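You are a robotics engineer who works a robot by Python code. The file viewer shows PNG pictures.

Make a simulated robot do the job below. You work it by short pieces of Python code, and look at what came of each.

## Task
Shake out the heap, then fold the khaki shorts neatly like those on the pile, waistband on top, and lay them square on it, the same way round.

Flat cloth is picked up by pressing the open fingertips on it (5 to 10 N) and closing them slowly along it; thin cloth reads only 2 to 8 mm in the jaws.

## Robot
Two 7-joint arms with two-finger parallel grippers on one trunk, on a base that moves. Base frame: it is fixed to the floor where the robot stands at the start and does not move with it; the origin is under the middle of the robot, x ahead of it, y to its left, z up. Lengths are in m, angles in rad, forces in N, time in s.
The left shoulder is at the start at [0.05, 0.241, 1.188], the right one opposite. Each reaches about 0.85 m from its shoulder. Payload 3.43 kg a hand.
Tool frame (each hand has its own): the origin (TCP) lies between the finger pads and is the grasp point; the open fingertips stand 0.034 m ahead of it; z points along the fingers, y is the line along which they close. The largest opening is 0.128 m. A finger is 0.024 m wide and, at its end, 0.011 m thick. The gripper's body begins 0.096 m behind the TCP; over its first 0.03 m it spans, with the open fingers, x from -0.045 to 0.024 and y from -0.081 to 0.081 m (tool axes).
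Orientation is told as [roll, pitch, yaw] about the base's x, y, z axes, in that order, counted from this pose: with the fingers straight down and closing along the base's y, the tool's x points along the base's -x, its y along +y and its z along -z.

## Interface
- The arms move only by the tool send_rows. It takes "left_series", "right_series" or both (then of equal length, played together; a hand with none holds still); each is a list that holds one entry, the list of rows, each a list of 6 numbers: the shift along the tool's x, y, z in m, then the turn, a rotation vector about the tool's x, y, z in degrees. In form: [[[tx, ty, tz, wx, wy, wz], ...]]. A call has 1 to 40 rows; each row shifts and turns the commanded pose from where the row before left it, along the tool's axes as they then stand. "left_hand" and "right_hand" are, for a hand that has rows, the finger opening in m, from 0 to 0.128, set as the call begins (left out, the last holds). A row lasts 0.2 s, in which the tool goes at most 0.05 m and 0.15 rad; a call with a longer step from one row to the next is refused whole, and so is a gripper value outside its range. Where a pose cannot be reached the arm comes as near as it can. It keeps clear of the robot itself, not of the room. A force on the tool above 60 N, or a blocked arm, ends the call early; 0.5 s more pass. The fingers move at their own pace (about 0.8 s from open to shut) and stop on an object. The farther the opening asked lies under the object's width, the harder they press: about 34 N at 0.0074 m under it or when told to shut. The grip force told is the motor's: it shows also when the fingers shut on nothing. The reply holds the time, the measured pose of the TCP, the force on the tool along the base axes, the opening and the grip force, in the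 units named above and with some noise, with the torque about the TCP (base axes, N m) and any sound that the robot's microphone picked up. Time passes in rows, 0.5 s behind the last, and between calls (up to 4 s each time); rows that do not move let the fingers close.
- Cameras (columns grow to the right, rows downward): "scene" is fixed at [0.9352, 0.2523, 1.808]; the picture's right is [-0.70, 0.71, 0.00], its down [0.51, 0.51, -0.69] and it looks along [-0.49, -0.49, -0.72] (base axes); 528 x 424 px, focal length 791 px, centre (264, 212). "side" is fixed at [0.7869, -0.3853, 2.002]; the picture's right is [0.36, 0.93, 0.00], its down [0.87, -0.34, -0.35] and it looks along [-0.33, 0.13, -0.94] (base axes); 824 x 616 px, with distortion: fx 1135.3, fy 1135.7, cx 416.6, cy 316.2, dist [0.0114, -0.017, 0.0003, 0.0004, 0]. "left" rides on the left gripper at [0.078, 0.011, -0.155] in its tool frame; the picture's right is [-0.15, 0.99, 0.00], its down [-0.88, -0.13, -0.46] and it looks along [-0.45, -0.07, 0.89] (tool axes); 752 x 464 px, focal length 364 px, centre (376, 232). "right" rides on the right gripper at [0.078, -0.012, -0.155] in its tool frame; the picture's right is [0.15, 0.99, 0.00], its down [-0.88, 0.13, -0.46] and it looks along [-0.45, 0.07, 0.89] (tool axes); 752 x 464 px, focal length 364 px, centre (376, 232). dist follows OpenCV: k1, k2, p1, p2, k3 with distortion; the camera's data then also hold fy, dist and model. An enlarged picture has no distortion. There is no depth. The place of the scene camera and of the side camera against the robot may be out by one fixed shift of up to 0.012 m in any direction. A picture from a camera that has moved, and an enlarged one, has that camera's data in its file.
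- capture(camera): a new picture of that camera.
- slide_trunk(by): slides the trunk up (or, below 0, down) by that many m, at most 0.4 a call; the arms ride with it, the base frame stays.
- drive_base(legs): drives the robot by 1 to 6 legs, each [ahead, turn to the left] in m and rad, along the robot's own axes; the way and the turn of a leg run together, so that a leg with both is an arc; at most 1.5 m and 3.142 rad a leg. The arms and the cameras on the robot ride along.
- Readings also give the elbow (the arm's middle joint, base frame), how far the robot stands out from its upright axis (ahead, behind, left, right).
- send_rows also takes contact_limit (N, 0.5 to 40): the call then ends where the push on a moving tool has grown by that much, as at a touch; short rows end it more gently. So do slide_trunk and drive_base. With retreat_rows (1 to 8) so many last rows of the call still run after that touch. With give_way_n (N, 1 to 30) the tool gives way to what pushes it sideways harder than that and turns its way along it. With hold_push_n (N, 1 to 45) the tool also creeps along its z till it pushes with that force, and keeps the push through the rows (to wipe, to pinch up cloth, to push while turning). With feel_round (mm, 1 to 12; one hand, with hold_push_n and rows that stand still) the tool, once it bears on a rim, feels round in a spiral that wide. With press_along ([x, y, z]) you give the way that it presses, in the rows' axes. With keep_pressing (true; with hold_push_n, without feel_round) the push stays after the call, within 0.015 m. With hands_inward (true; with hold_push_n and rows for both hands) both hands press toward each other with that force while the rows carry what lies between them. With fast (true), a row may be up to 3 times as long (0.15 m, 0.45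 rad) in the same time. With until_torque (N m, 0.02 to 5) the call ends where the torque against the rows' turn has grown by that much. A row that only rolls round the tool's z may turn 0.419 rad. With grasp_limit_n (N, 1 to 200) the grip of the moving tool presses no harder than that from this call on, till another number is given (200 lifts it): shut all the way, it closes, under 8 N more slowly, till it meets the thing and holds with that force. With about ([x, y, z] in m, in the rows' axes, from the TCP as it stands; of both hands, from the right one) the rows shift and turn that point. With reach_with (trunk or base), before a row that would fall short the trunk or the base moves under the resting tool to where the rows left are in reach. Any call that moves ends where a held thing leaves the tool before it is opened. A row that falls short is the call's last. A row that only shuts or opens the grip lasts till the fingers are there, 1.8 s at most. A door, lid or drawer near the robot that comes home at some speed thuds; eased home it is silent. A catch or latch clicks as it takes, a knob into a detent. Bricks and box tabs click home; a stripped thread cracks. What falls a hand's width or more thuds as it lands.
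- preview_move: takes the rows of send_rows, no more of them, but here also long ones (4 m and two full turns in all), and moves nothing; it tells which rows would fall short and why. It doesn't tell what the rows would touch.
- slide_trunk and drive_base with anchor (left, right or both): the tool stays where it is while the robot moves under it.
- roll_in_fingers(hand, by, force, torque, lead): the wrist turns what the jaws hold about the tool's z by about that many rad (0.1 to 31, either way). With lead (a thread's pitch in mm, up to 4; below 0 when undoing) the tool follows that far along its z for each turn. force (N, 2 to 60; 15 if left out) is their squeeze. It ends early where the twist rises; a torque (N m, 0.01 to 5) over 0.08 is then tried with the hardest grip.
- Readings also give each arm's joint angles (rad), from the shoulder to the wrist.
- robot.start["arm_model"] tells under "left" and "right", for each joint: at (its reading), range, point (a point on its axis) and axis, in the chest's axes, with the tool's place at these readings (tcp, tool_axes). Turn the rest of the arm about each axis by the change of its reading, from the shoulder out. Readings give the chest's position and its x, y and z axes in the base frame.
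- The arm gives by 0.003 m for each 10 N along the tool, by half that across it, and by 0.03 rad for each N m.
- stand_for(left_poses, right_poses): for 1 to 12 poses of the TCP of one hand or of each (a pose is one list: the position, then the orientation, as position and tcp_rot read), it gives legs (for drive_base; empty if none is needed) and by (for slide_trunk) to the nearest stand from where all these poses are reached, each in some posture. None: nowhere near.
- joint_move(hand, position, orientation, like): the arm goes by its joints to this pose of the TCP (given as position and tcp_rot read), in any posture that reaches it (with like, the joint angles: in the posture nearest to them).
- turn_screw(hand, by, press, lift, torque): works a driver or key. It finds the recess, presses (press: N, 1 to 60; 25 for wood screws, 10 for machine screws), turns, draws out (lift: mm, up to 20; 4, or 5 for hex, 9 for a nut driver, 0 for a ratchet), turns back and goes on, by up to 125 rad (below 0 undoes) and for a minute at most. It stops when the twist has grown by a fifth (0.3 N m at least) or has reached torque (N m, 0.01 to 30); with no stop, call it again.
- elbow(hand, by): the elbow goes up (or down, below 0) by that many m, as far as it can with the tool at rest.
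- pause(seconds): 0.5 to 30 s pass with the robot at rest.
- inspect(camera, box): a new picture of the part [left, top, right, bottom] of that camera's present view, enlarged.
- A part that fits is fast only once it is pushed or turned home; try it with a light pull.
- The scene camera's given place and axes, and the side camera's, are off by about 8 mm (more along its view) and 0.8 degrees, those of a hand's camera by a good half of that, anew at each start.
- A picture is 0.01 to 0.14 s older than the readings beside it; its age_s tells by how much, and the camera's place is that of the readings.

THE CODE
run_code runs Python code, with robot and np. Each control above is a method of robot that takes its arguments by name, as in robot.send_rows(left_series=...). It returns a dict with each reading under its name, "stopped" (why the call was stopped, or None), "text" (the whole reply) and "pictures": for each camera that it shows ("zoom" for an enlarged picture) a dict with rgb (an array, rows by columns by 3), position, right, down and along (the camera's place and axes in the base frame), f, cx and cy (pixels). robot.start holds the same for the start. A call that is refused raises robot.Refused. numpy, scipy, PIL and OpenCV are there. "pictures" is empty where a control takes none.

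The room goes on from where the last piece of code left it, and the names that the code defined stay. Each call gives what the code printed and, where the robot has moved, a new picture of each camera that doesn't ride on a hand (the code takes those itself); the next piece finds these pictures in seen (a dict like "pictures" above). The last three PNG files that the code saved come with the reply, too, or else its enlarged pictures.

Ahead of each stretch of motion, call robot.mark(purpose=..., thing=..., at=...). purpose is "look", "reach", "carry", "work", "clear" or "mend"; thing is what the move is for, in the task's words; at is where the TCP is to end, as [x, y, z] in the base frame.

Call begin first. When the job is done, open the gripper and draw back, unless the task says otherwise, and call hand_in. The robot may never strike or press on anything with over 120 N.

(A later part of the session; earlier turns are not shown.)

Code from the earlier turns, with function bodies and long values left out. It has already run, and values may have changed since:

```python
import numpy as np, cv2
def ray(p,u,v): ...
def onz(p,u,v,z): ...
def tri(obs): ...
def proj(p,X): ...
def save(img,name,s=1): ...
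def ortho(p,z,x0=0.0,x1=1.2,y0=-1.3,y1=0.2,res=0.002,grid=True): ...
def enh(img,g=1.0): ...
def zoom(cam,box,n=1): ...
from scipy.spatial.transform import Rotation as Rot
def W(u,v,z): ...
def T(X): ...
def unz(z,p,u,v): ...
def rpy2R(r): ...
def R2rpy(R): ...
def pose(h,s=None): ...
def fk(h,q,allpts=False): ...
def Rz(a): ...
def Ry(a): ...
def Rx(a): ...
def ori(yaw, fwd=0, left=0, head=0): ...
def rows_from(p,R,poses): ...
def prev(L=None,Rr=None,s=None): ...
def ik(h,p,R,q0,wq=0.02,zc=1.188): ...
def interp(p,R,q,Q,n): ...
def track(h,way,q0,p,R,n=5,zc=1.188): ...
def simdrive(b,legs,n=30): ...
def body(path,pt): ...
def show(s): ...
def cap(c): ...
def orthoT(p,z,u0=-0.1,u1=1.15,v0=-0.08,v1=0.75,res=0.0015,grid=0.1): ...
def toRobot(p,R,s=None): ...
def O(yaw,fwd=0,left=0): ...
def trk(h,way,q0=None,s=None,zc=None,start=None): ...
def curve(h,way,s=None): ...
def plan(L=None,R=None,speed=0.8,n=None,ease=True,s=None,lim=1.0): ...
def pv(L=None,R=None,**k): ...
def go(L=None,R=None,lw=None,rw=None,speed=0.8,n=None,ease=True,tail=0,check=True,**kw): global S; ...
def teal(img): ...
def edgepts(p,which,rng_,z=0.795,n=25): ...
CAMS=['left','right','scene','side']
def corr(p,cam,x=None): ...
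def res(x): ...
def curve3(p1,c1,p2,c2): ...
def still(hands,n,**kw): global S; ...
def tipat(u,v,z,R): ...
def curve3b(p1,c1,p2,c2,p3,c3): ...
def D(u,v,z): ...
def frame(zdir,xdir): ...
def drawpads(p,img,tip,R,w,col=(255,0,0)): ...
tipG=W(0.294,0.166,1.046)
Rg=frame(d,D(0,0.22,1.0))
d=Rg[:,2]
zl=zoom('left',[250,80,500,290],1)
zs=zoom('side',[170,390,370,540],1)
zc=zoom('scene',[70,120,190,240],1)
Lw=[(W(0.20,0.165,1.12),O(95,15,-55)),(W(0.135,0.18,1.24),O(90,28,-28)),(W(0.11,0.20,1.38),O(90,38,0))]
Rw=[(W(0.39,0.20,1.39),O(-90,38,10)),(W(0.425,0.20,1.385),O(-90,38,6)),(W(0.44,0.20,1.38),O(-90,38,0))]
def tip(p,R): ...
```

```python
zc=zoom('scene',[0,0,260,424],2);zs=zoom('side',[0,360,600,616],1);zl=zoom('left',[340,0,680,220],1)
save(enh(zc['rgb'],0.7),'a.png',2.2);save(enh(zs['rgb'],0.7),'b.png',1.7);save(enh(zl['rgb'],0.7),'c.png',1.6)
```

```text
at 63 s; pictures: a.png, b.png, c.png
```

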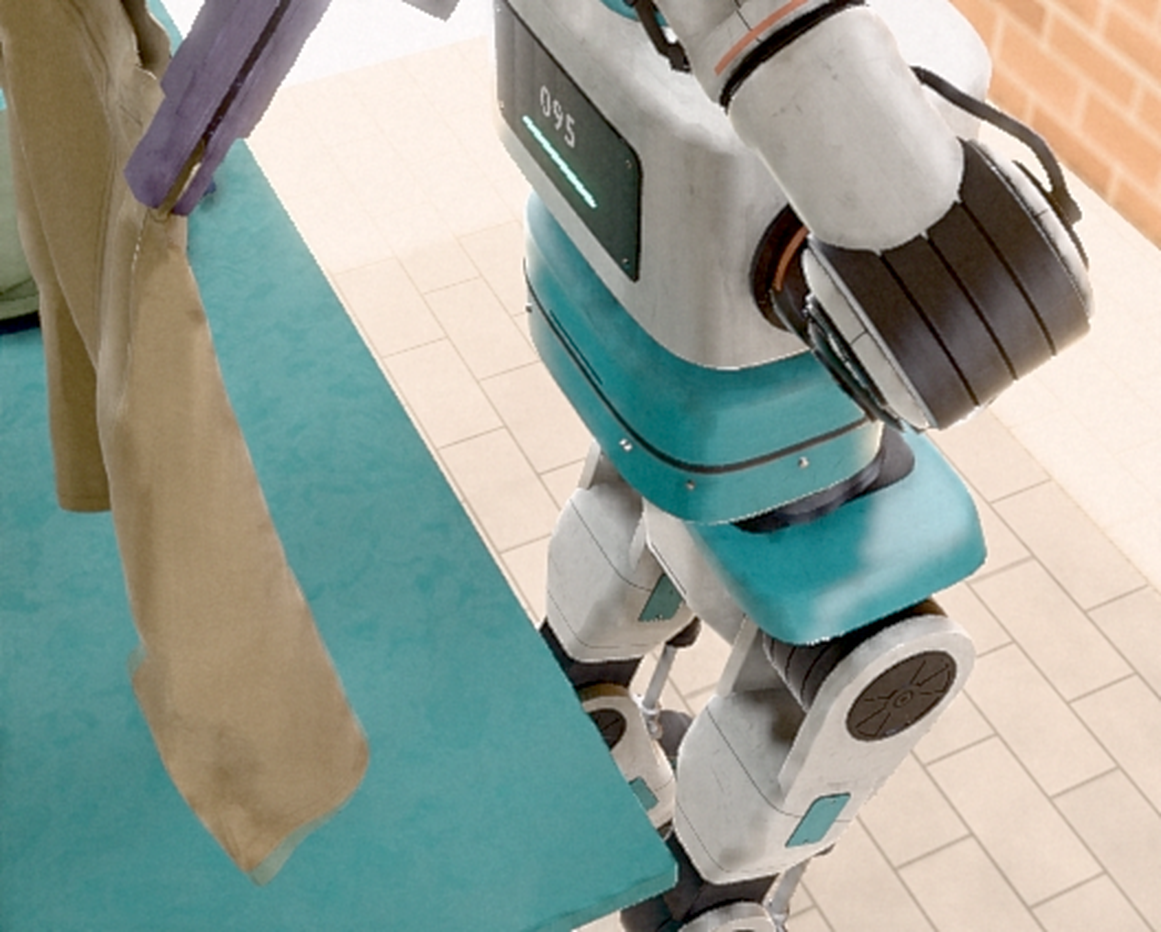

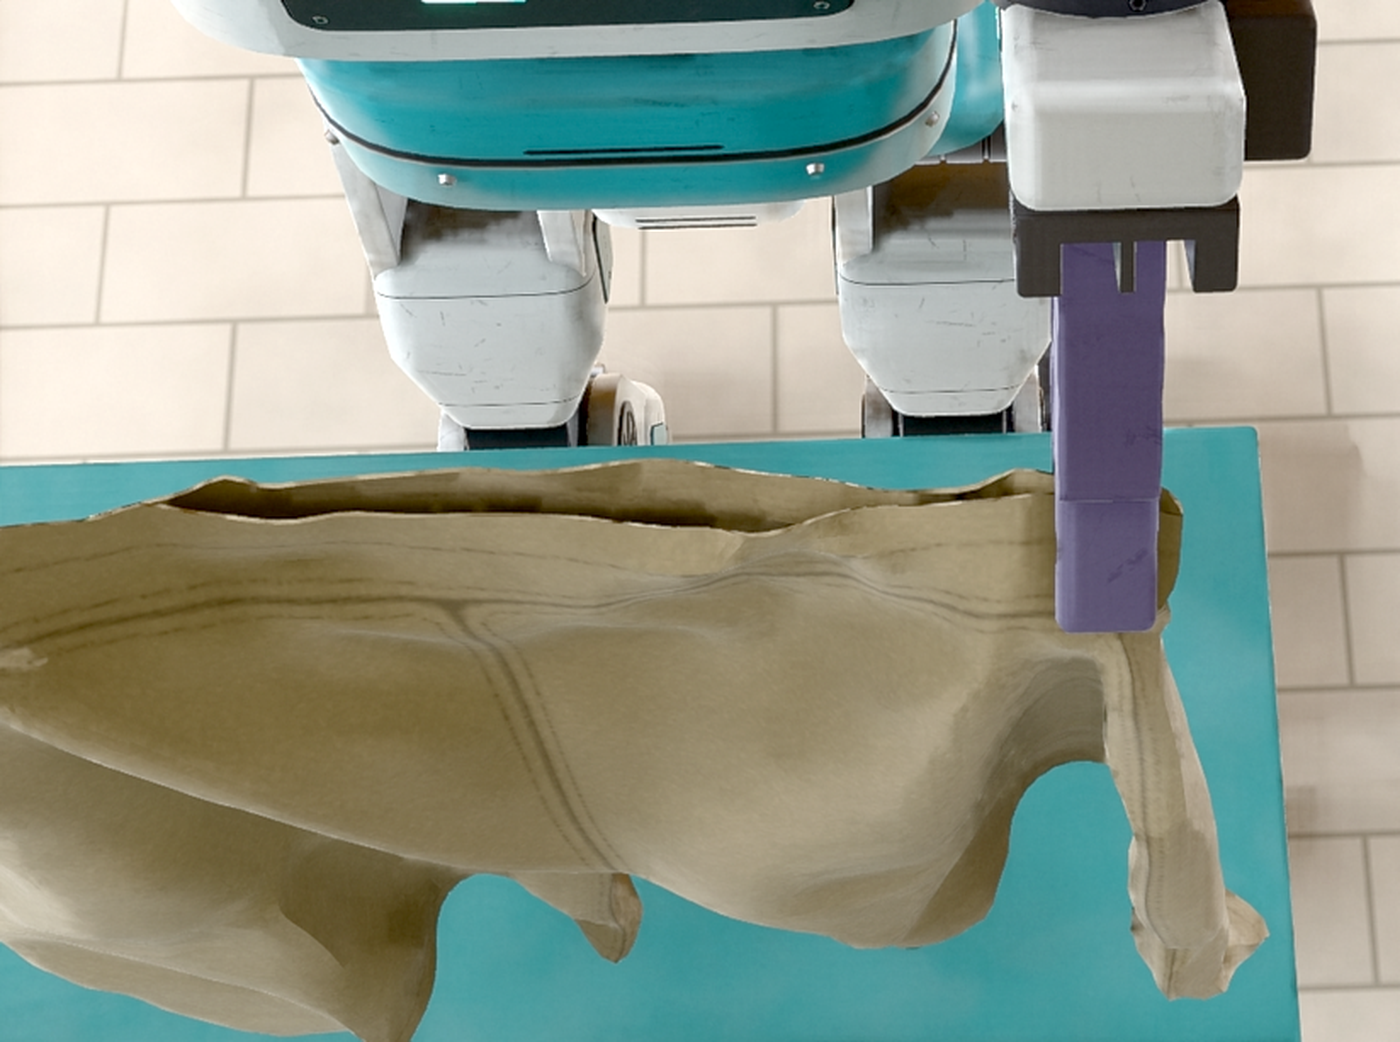

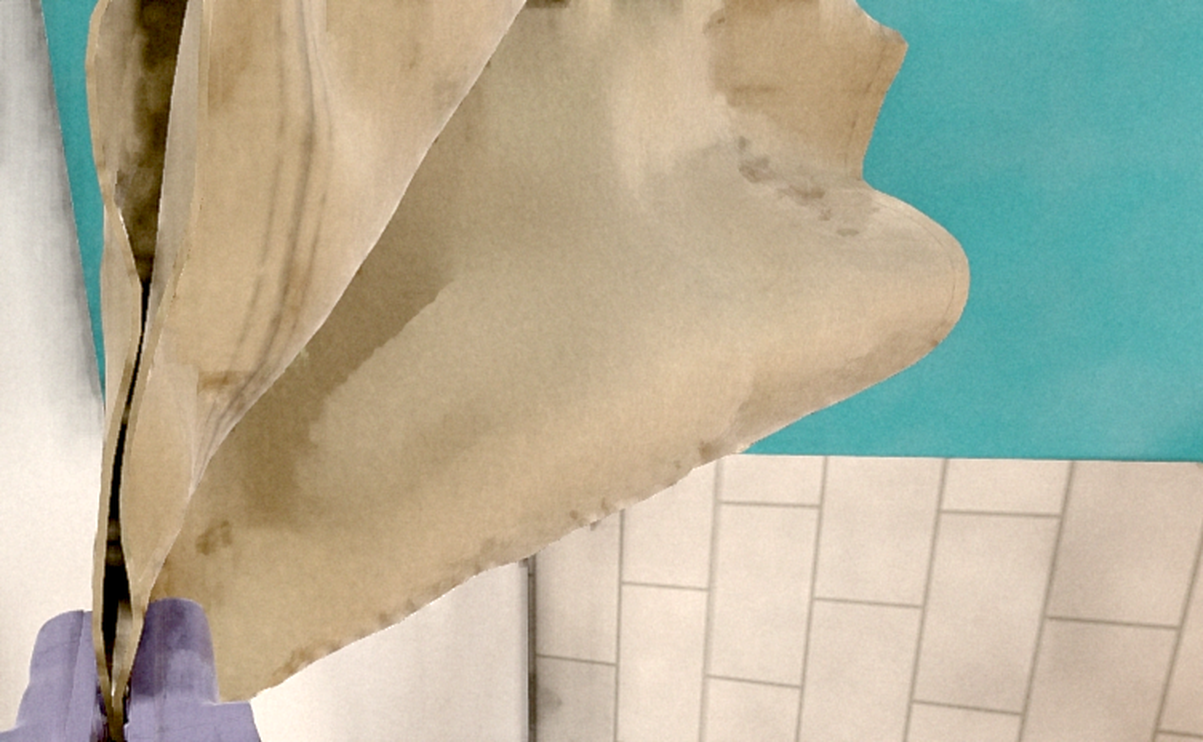

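```python
def offs(seq):
    out={}
    for h in ('left','right'):
        p,R=pose(h);out[h+'_series']=[[[float(x) for x in np.r_[R.T@D(*o),0,0,0]] for o in seq]]
    return out
z3_=(0,0,0)
seq=[(0,0.0,0.05),z3_,(0,0.09,-0.08),z3_,(0,-0.09,0.08),z3_,(0,0.09,-0.08),z3_,(0,-0.05,0.03),z3_,z3_]
args=offs(seq);t=robot.preview_move(**args)['text'];print(t)
if 'every row' in t:
    robot.mark(purpose='work',thing='shake out the khaki shorts',at=(pose('right')[0]+D(0,0.04,0)).tolist())
    S=robot.send_rows(**args,fast=True);show(S)
    P8={c:cap(c) for c in ('left','right')}
    save(P8['left']['rgb'],'l.png',1.3);save(P8['right']['rgb'],'r.png',1.3)
```

```text
every row is in reach
stopped None t 68.4 base [0.183, -0.323, -0.342] [ 0.2775 -0.1999] chest [0.1815, -0.3233, 1.1879]
left T [0.1084 0.2397 1.3791] rot [-38.    0.2  70.5] F [-2.4, -1.5, 0.1] w 0.0034 g 34.0 q [2.506, 0.627, -1.489, 1.595, -1.339, 1.805, -0.56]
right T [0.4398 0.2394 1.3808] rot [  38.1   -0.2 -109.5] F [-0.4, -0.3, 0.7] w 0.003 g 34.6 q [2.503, 0.592, -1.48, 1.576, -1.342, 1.805, -0.555]
at 69 s; pictures: scene, side, l.png, r.png
```

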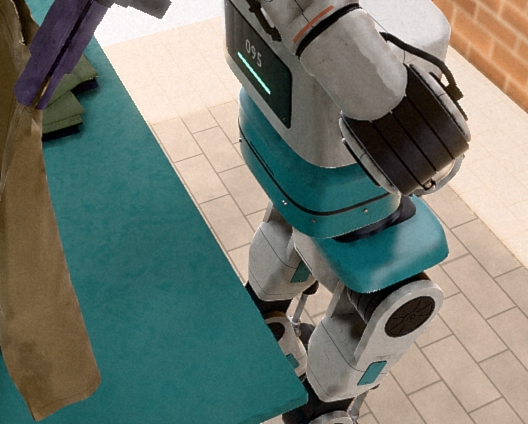

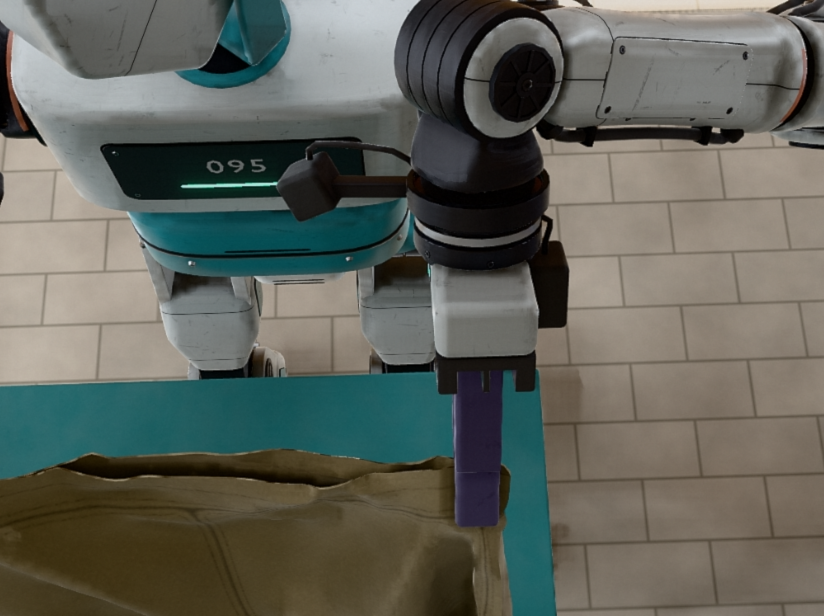

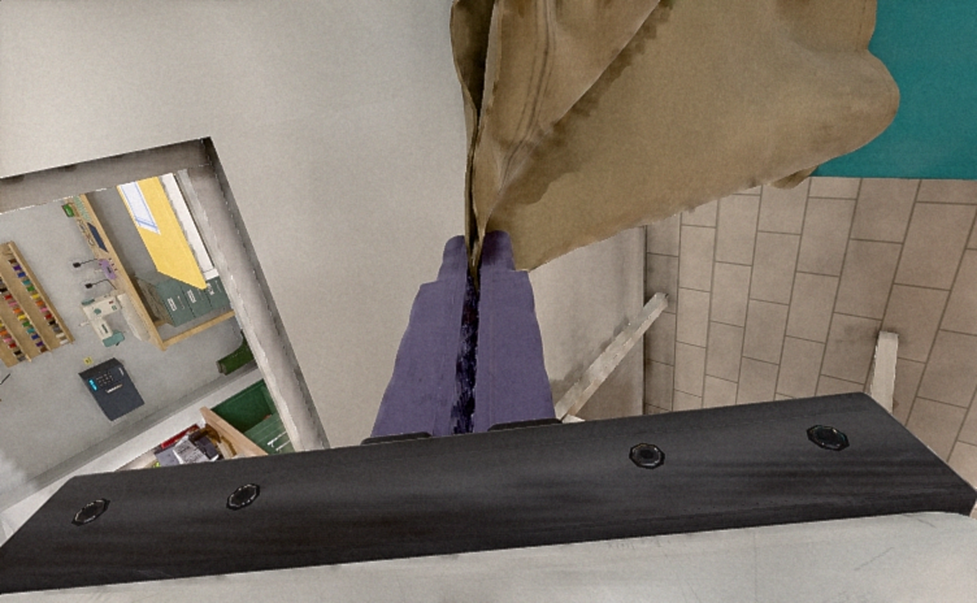

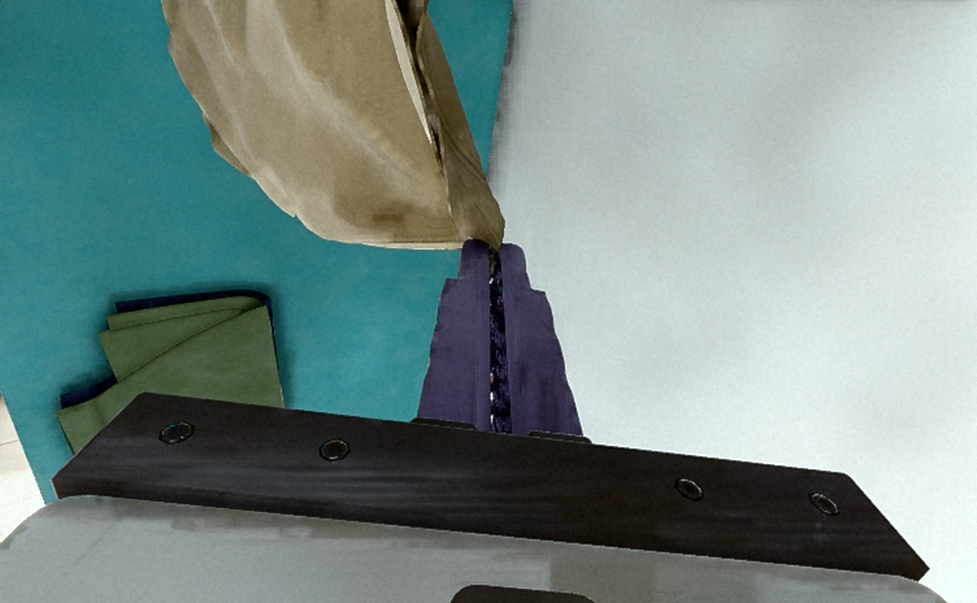

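```python
P8={c:cap(c) for c in CAMS}
ims=[orthoT(corr(P8[c],c),0.87,-0.05,0.65,0.0,0.5,0.001,0.05) for c in CAMS]
for im in ims:
    for h in ('left','right'):
        t=T(tip(*pose(h)));cv2.circle(im,(int((t[0]+0.05)/0.001),int((0.5-t[1])/0.001)),4,(255,0,0),-1)
save(np.vstack([np.hstack(ims[:2]),np.hstack(ims[2:])]),'a.png')
zr=zoom('right',[100,0,420,230],1);save(enh(zr['rgb'],0.9),'b.png',1.8)
```

```text
at 75 s; pictures: a.png, b.png
```

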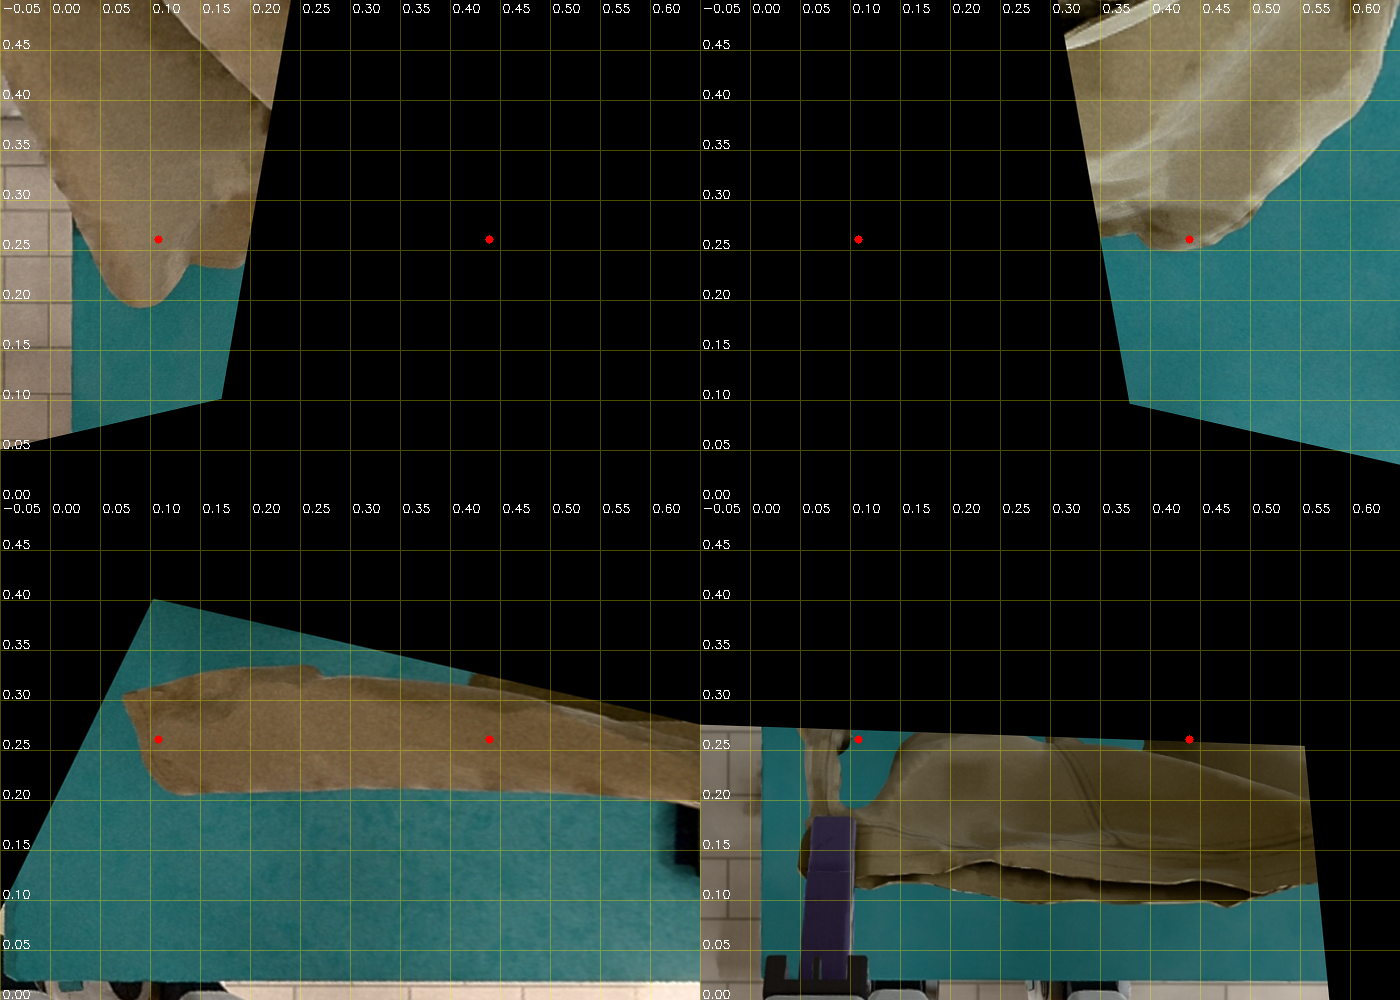

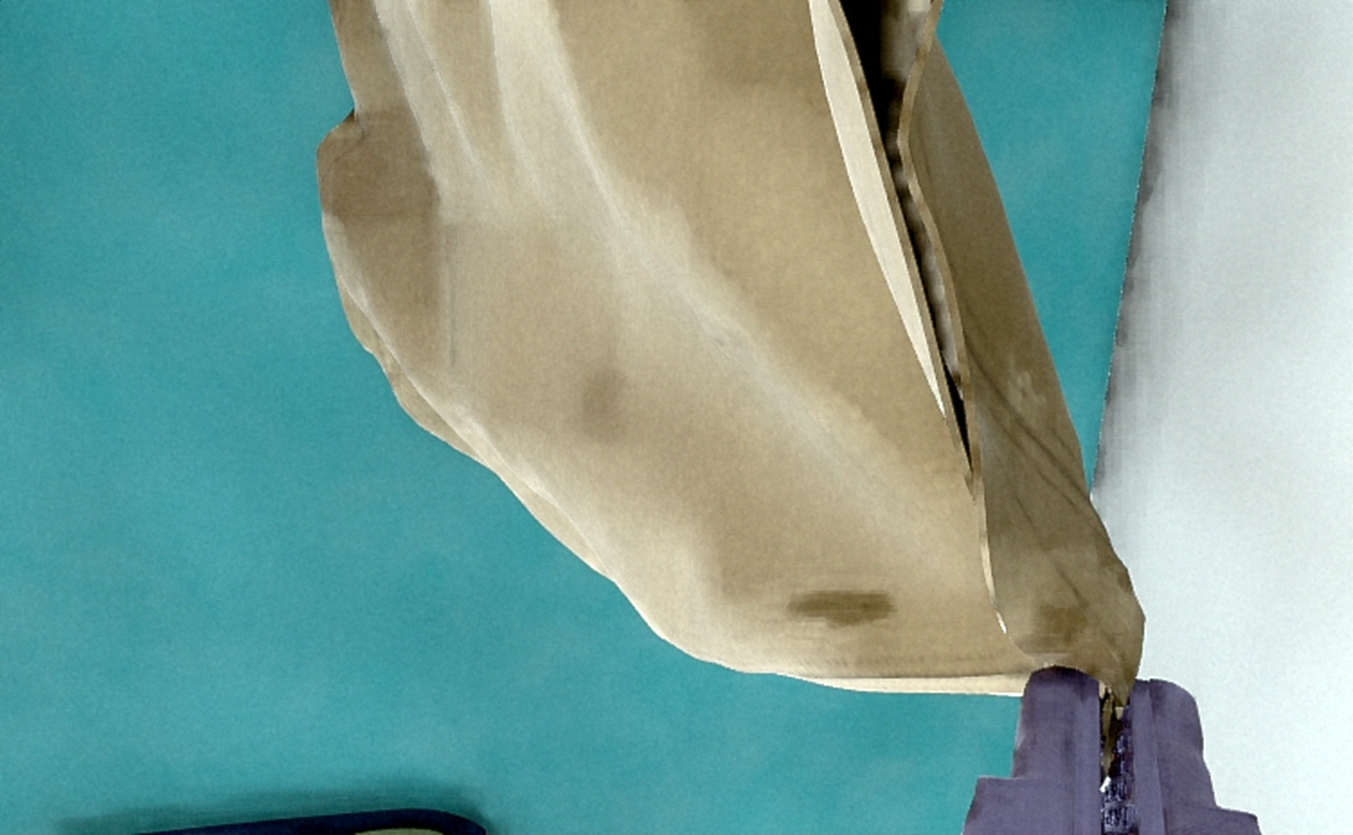

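```python
def pair(uc,vc,z,ang,RL,RR,half=0.166,dR=(0,0,0)):
    e=np.array([np.cos(np.radians(ang)),np.sin(np.radians(ang))])
    l=tipat(uc-half*e[0],vc-half*e[1],z,RL); r=tipat(uc+half*e[0]+dR[0],vc+half*e[1]+dR[1],z+dR[2],RR)
    return (l,RL),(r,RR)
VC=0.285
turn=[pair(0.21,0.275,1.35,30,O(118,30,-12),O(-60,48,12),dR=(0,0,0.008)),pair(0.13,0.285,1.335,60,O(148,18,-25),O(-30,55,28),dR=(0,0,0.016)),pair(0.05,VC,1.31,90,O(178,8,-35),O(0,60,42),dR=(0,0,0.022))]
lay=[pair(0.16,VC,1.22,90,O(180,5,-30),O(0,52,28),dR=(0.005,0,0.02)),pair(0.30,VC,1.08,90,O(180,0,-28),O(0,42,12),dR=(0.012,0,0.012)),pair(0.44,VC,0.93,90,O(180,0,-32),O(0,32,5),dR=(0.02,0,0.005)),pair(0.53,VC,0.84,90,O(180,0,-36),O(0,26,4),dR=(0.025,0,0)),pair(0.575,VC,0.815,90,O(180,0,-38),O(0,24,4),dR=(0.025,0,0))]
allw=turn+lay
trk('left',[w[0] for w in allw]);trk('right',[w[1] for w in allw])
for k_ in (3,5,8): print(k_,prev([w[0] for w in allw[:k_]],[w[1] for w in allw[:k_]]))
```

```text
left [0.376 0.219 1.379] q [ 2.56  0.85 -1.45  1.64 -1.08  1.86 -0.09] err 0.000 0.00 elb [0.17 0.46 1.37] wr [0.26 0.26 1.58]
left [0.3323 0.2458 1.3646] q [ 2.57  1.02 -1.5   1.62 -0.8   1.88  0.42] err 0.000 0.00 elb [0.15 0.49 1.34] wr [0.27 0.34 1.57]
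left [0.3158 0.2483 1.3377] q [ 2.55  1.14 -1.59  1.66 -0.61  1.81  0.92] err 0.000 0.00 elb [0.13 0.51 1.31] wr [0.29 0.38 1.53]
left [0.3174 0.1359 1.2494] q [ 2.46  1.01 -1.66  2.   -0.68  1.45  1.14] err 0.000 0.00 elb [0.17 0.49 1.33] wr [0.3  0.25 1.45]
left [ 0.3202 -0.0051  1.11  ] q [ 2.26  0.59 -1.82  2.14 -0.93  0.93  1.39] err 0.000 0.00 elb [0.26 0.4  1.35] wr [0.32 0.11 1.32]
left [ 0.3205 -0.143   0.9588] q [ 2.06  0.03 -2.09  1.95 -1.38  0.42  1.8 ] err 0.000 0.00 elb [0.33 0.23 1.32] wr [ 0.32 -0.02  1.16]
left [ 0.3207 -0.231   0.8675] q [ 1.83 -0.29 -2.22  1.63 -1.66  0.25  2.06] err 0.000 0.00 elb [0.34 0.14 1.25] wr [ 0.32 -0.09  1.06]
left [ 0.3207 -0.2751  0.8418] q [ 1.68 -0.38 -2.22  1.43 -1.63  0.26  1.97] err 0.000 0.00 elb [0.33 0.11 1.21] wr [ 0.32 -0.13  1.03]
right [ 0.5343 -0.0791  1.3805] q [ 2.36  0.44 -1.49  1.44 -1.54  1.5  -1.03] err 0.000 0.00 elb [ 0.25 -0.35  1.39] wr [ 0.36 -0.11  1.54]
right [0.6032 0.0566 1.3697] q [ 2.24  0.12 -1.52  1.15 -1.68  1.21 -1.47] err 0.000 0.00 elb [ 0.29 -0.26  1.38] wr [ 0.42 -0.01  1.5 ]
right [0.6249 0.2156 1.3475] q [ 2.16 -0.35 -1.54  0.62 -1.72  0.99 -2.  ] err 0.000 0.00 elb [ 0.29 -0.12  1.35] wr [0.44 0.12 1.46]
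right [0.6265 0.104  1.2599] q [ 2.1   0.04 -1.65  1.19 -1.76  1.06 -1.83] err 0.000 0.00 elb [ 0.32 -0.23  1.34] wr [0.45 0.03 1.4 ]
right [ 0.6298 -0.0377  1.117 ] q [ 1.99  0.37 -1.81  1.54 -1.82  1.06 -1.85] err 0.000 0.00 elb [ 0.32 -0.33  1.3 ] wr [ 0.47 -0.07  1.29]
right [ 0.6346 -0.1829  0.9638] q [ 1.79  0.63 -1.97  1.56 -1.84  0.92 -2.07] err 0.000 0.00 elb [ 0.31 -0.41  1.24] wr [ 0.51 -0.2   1.16]
right [ 0.6379 -0.2775  0.8705] q [ 1.63  0.73 -2.01  1.36 -1.72  0.79 -2.38] err 0.000 0.00 elb [ 0.29 -0.43  1.19] wr [ 0.53 -0.29  1.08]
right [ 0.639  -0.3226  0.846 ] q [ 1.56  0.76 -1.99  1.25 -1.61  0.76 -2.58] err 0.000 0.00 elb [ 0.29 -0.44  1.18] wr [ 0.54 -0.34  1.06]
3 right hand would fall short: row 3 (row 3: the arm would meet the robot's body; short by 0.028 m and 0.087 rad; no clear posture reaches the last pose from here; it does with the base 0.2 m ahead and 0.0 to the left; it does with the tool turned by [0.122, -0.105, 0.209] rad about the base axes; with reach_with the robot looks for a place from which the rows are in reach)
5 right hand would fall short: row 3 (row 3: the arm would meet the robot's body; short by 0.028 m and 0.087 rad; another posture of the arm reaches the last pose; with reach_with the robot looks for a place from which the rows are in reach)
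8 right hand would fall short: row 3 (row 3: the arm would meet the robot's body; short by 0.028 m and 0.087 rad; another posture of the arm reaches the last pose; with reach_with the robot looks for a place from which the rows are in reach)
at 80 s; pictures: scene, side
```

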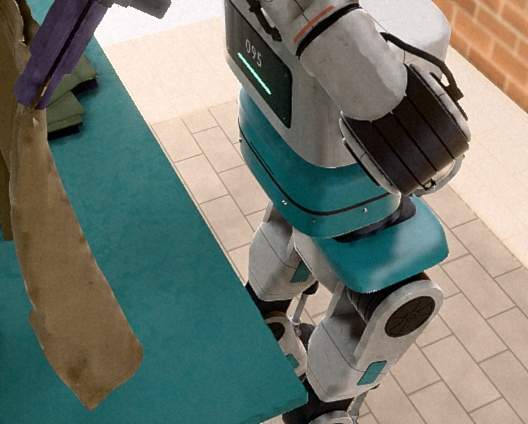

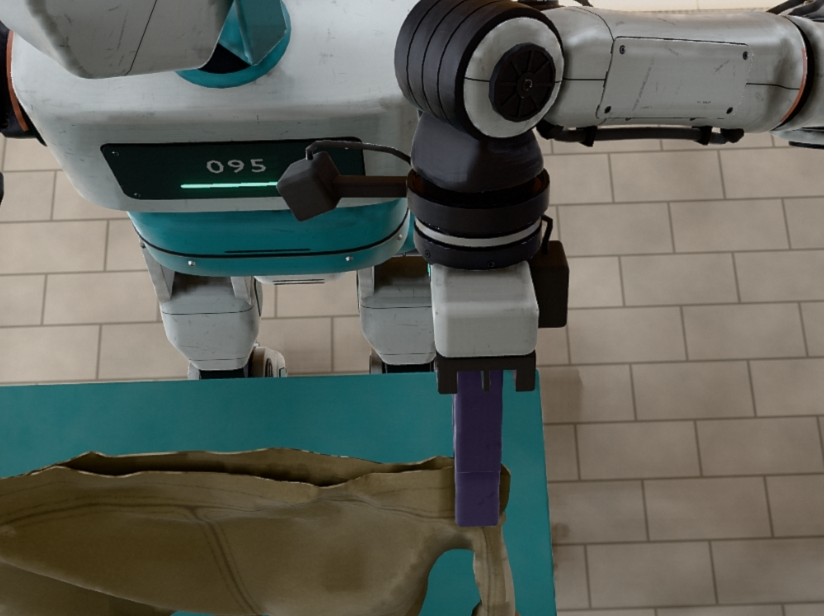

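```python
def mk(uR,uL,ft,lt):
    ang=np.degrees(np.arccos((uR-uL)/0.332))
    turn=[pair(0.235,0.275,1.345,32,O(120,30,-12),O(-58,48,12),dR=(0,0,0.008)),pair(0.17,0.283,1.33,62,O(150,18,-25),O(-28,55,25),dR=(0,0,0.016)),pair((uR+uL)/2,VC,1.30,ang,O(174,8,-35),O(-6,ft,lt),dR=(0,0,0.02))]
    lay=[pair(0.18,VC,1.20,88,O(180,5,-30),O(0,52,28),dR=(0.005,0,0.02)),pair(0.31,VC,1.06,90,O(180,0,-28),O(0,42,12),dR=(0.012,0,0.012)),pair(0.44,VC,0.925,90,O(180,0,-32),O(0,32,5),dR=(0.02,0,0.005)),pair(0.53,VC,0.84,90,O(180,0,-36),O(0,26,4),dR=(0.025,0,0)),pair(0.585,VC,0.812,90,O(180,0,-38),O(0,22,4),dR=(0.025,0,0))]
    return turn+lay
for uR,ft,lt in ((0.07,62,48),(0.09,60,42),(0.10,58,40),(0.11,58,40)):
    allw=mk(uR,0.045,ft,lt);print(uR);pv([w[0] for w in allw],[w[1] for w in allw],speed=0.95)
```

```text
0.07
rows 37
every row is in reach
0.09
rows 36
every row is in reach
0.1
rows 36
every row is in reach
0.11
rows 36
every row is in reach
at 82 s; pictures: scene, side
```

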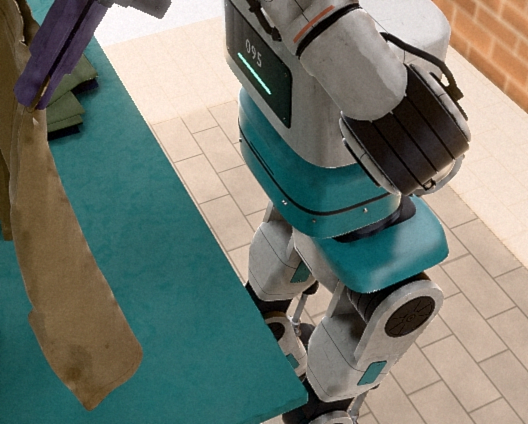

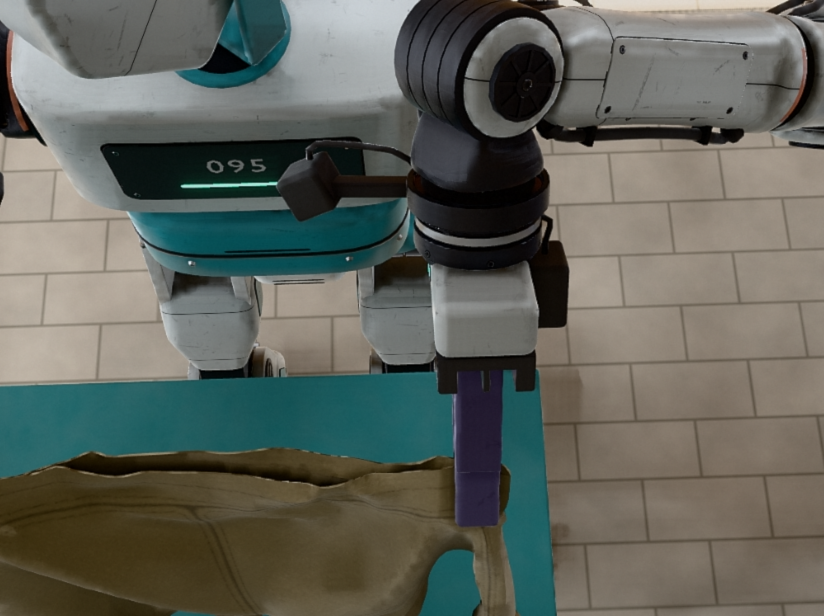

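```python
allw=mk(0.075,0.045,62,47)
allw[-1]=pair(0.585,VC,0.816,90,O(180,0,-38),O(0,22,4),dR=(0.025,0,-0.003))
Lw,Rw=[w[0] for w in allw],[w[1] for w in allw]
def unroll(h,rows):
    p,R=pose(h);o=[]
    for r in rows:
        p=p+R@np.array(r[:3]);R=R@Rot.from_rotvec(np.radians(r[3:])).as_matrix();o.append((p,R))
    return o
out=plan(Lw,Rw,speed=0.95)
sep=[np.linalg.norm(tip(*l)-tip(*r)) for l,r in zip(unroll('left',out['left']),unroll('right',out['right']))]
print(np.round(sep,3))
if max(sep)<0.341:
    robot.mark(purpose='work',thing='lay the khaki shorts out flat',at=Lw[-1][0].tolist())
    if go(L=Lw,R=Rw,speed=0.95):
        P9={c:cap(c) for c in CAMS}
        save(P9['left']['rgb'],'l.png',1.3);save(P9['right']['rgb'],'r.png',1.3)
```

```text
[0.33  0.328 0.327 0.327 0.329 0.331 0.334 0.335 0.335 0.334 0.333 0.332 0.331 0.33  0.33  0.332 0.333 0.333 0.333 0.333 0.333 0.333 0.333 0.332
 0.332 0.332 0.332 0.332 0.332 0.333 0.333 0.333 0.333 0.333 0.333 0.333 0.333]
stopped None t 90.1 base [0.183, -0.3229, -0.342] [ 0.2775 -0.1999] chest [0.1817, -0.3233, 1.188]
left T [0.5649 0.1189 0.8434] rot [ 38.1   0.2 160.3] F [0.9, 0.8, 0.0] w 0.0034 g 33.6 q [1.436, -0.278, -1.969, 1.395, -1.815, 0.541, 1.829]
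right T [0.6121 0.4366 0.8438] rot [  3.9 -21.8 -20.4] F [-0.9, 1.5, 2.7] w 0.003 g 33.8 q [1.548, 0.752, -1.974, 1.192, -1.55, 0.805, -2.66]
at 90 s; pictures: scene, side, l.png, r.png
```

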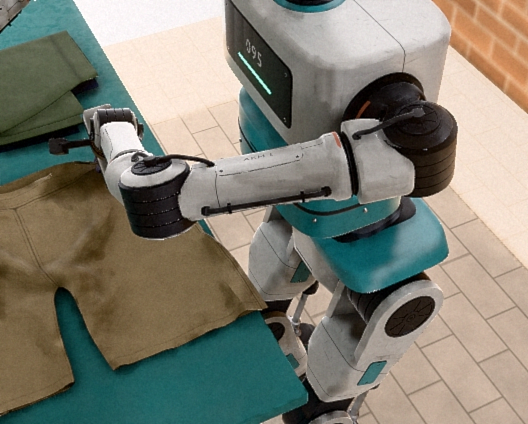

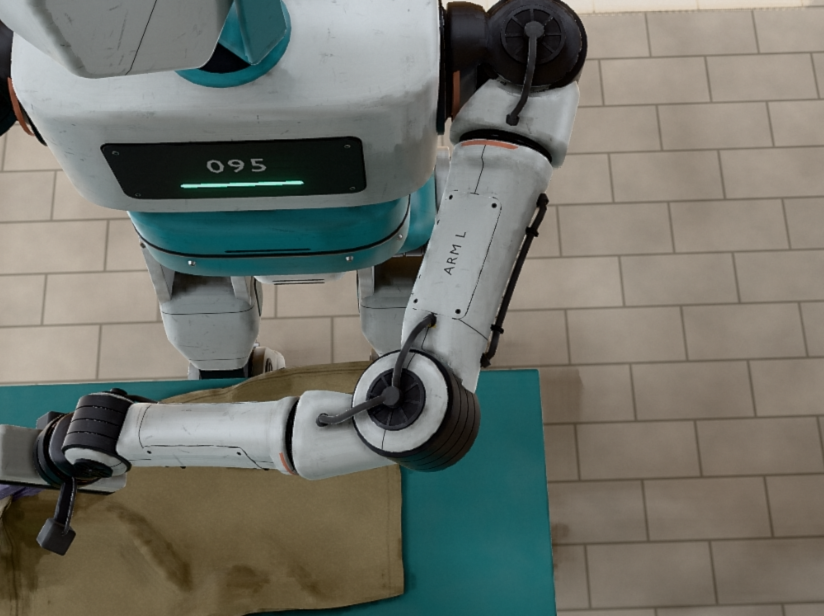

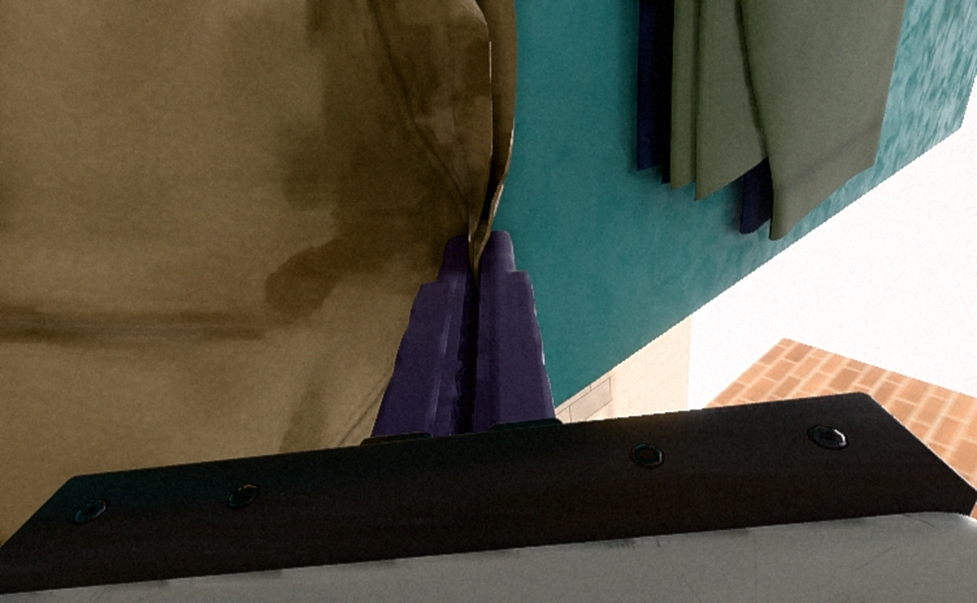

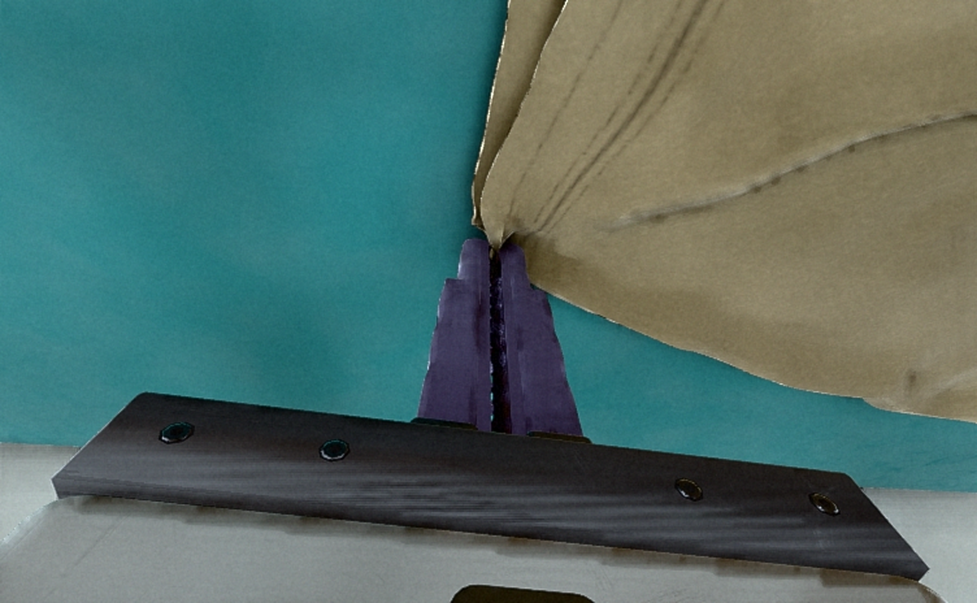

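```python
ZT=0.800
def maps(P,z=0.804,box=(0.0,0.8,-0.06,0.66),res=0.001,cams=CAMS):
    ims=[orthoT(corr(P[c],c),z,*box,res,0.05) for c in cams]
    return np.vstack([np.hstack(ims[:2]),np.hstack(ims[2:])]) if len(ims)==4 else np.hstack(ims)
save(maps(P9),'a.png')
```

```text
at 90 s; pictures: a.png
```

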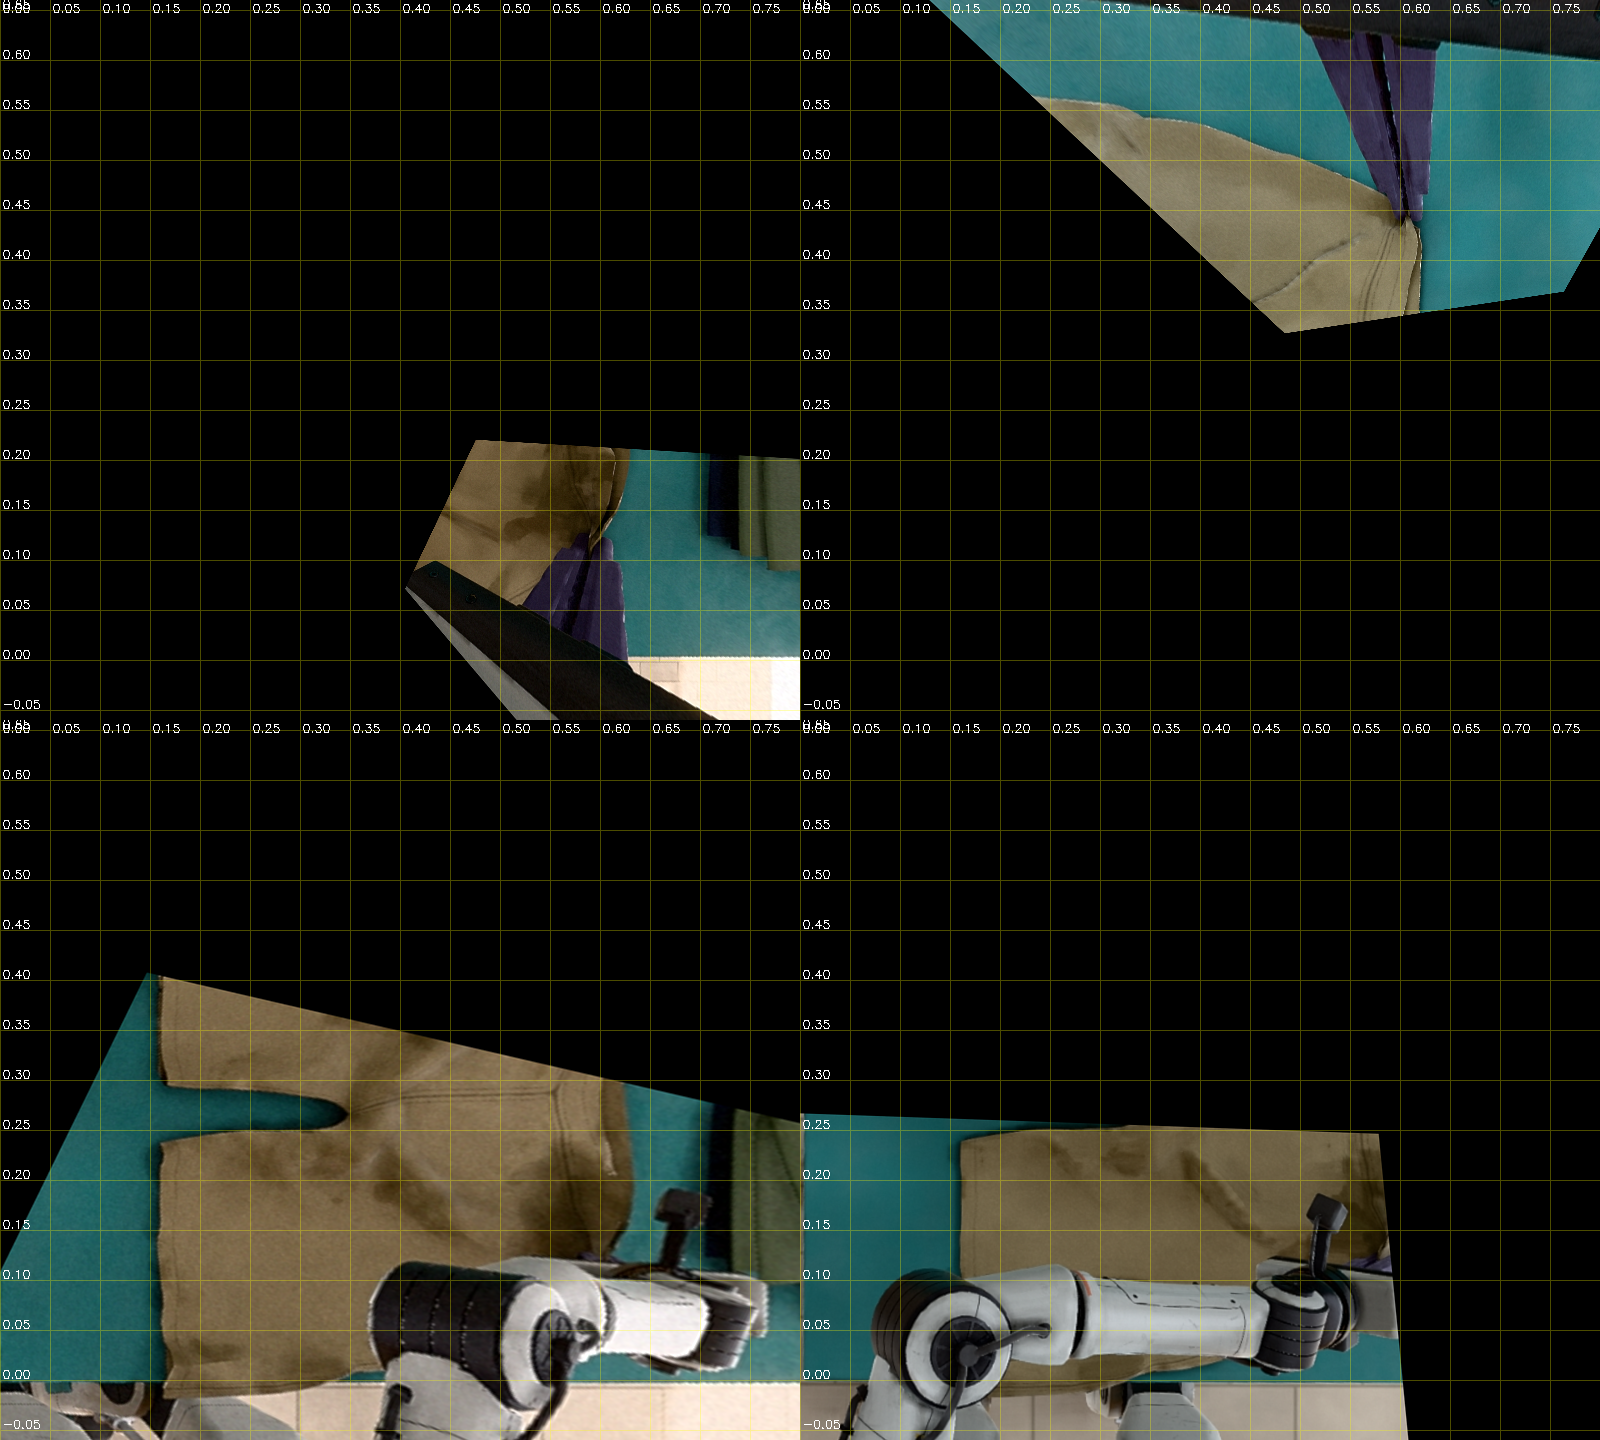

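```python
Rl=O(180,0,-42)
Lw=[(tipat(0.600,0.119,0.826,O(180,0,-39)),O(180,0,-39)),(tipat(0.612,0.119,0.834,O(180,0,-40)),O(180,0,-40)),(tipat(0.648,0.119,0.836,O(180,0,-45)),O(180,0,-45)),(tipat(0.645,0.125,0.88,O(180,0,-45)),O(180,0,-45))]
pv(L=Lw,n=10)
```

```text
rows 10
left hand would fall short: row 4, 5 (row 4: the arm would meet the robot's body; short by 0.014 m and 0.035 rad; no clear posture reaches the last pose from here; it does with the tool turned by [-0.209, -0.07, 0.14] rad about the base axes; with reach_with the robot looks for a place from which the rows are in reach)
at 90 s; pictures: scene, side
```

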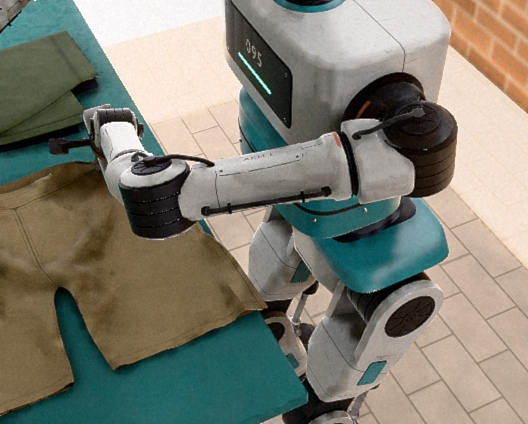

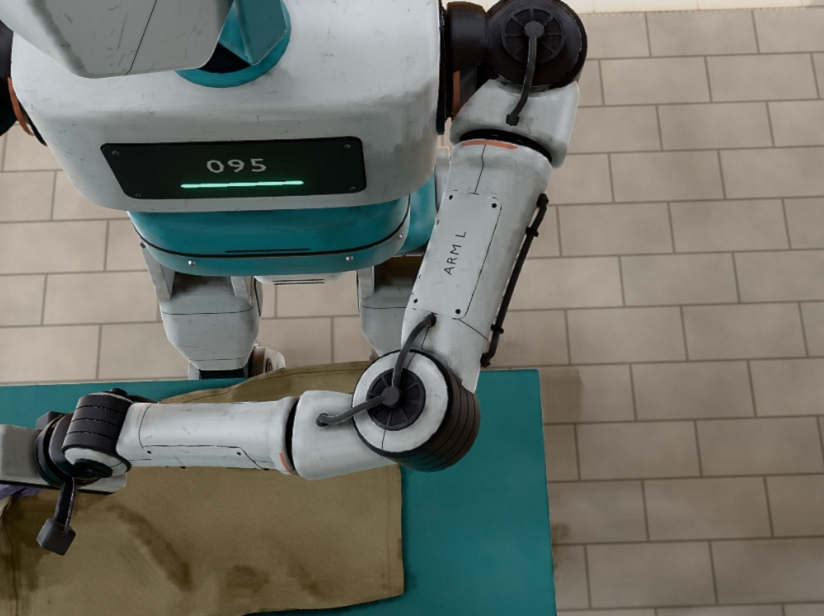

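```python
Lw=[(tipat(0.600,0.119,0.826,O(180,0,-39)),O(180,0,-39)),(tipat(0.610,0.119,0.833,O(180,0,-41)),O(180,0,-41)),(tipat(0.626,0.120,0.836,O(180,0,-44)),O(180,0,-44))]
robot.mark(purpose='clear',thing='near waist corner of the khaki shorts',at=Lw[-1][0].tolist())
if go(L=Lw,n=6,lw=0.045):
    zl=zoom('left',[200,0,560,330],1);save(enh(zl['rgb'],0.7),'a.png',1.6)
    zc=zoom('scene',[0,100,160,230],2);save(enh(zc['rgb'],0.8),'b.png',1.8)
```

```text
stopped None t 91.6 base [0.183, -0.323, -0.342] [ 0.2775 -0.1999] chest [0.1817, -0.3234, 1.1884]
left T [0.6022 0.1201 0.8614] rot [ 43.7  -0.3 160.6] F [0.6, 0.7, 0.0] w 0.0448 g 0.0 q [1.326, -0.304, -1.857, 1.306, -1.873, 0.553, 1.754]
right T [0.6119 0.4367 0.844 ] rot [  3.8 -21.8 -20.3] F [-1.0, 1.1, 2.3] w 0.003 g 34.0 q [1.548, 0.752, -1.976, 1.192, -1.552, 0.805, -2.658]
at 92 s; pictures: scene, side, a.png, b.png
```

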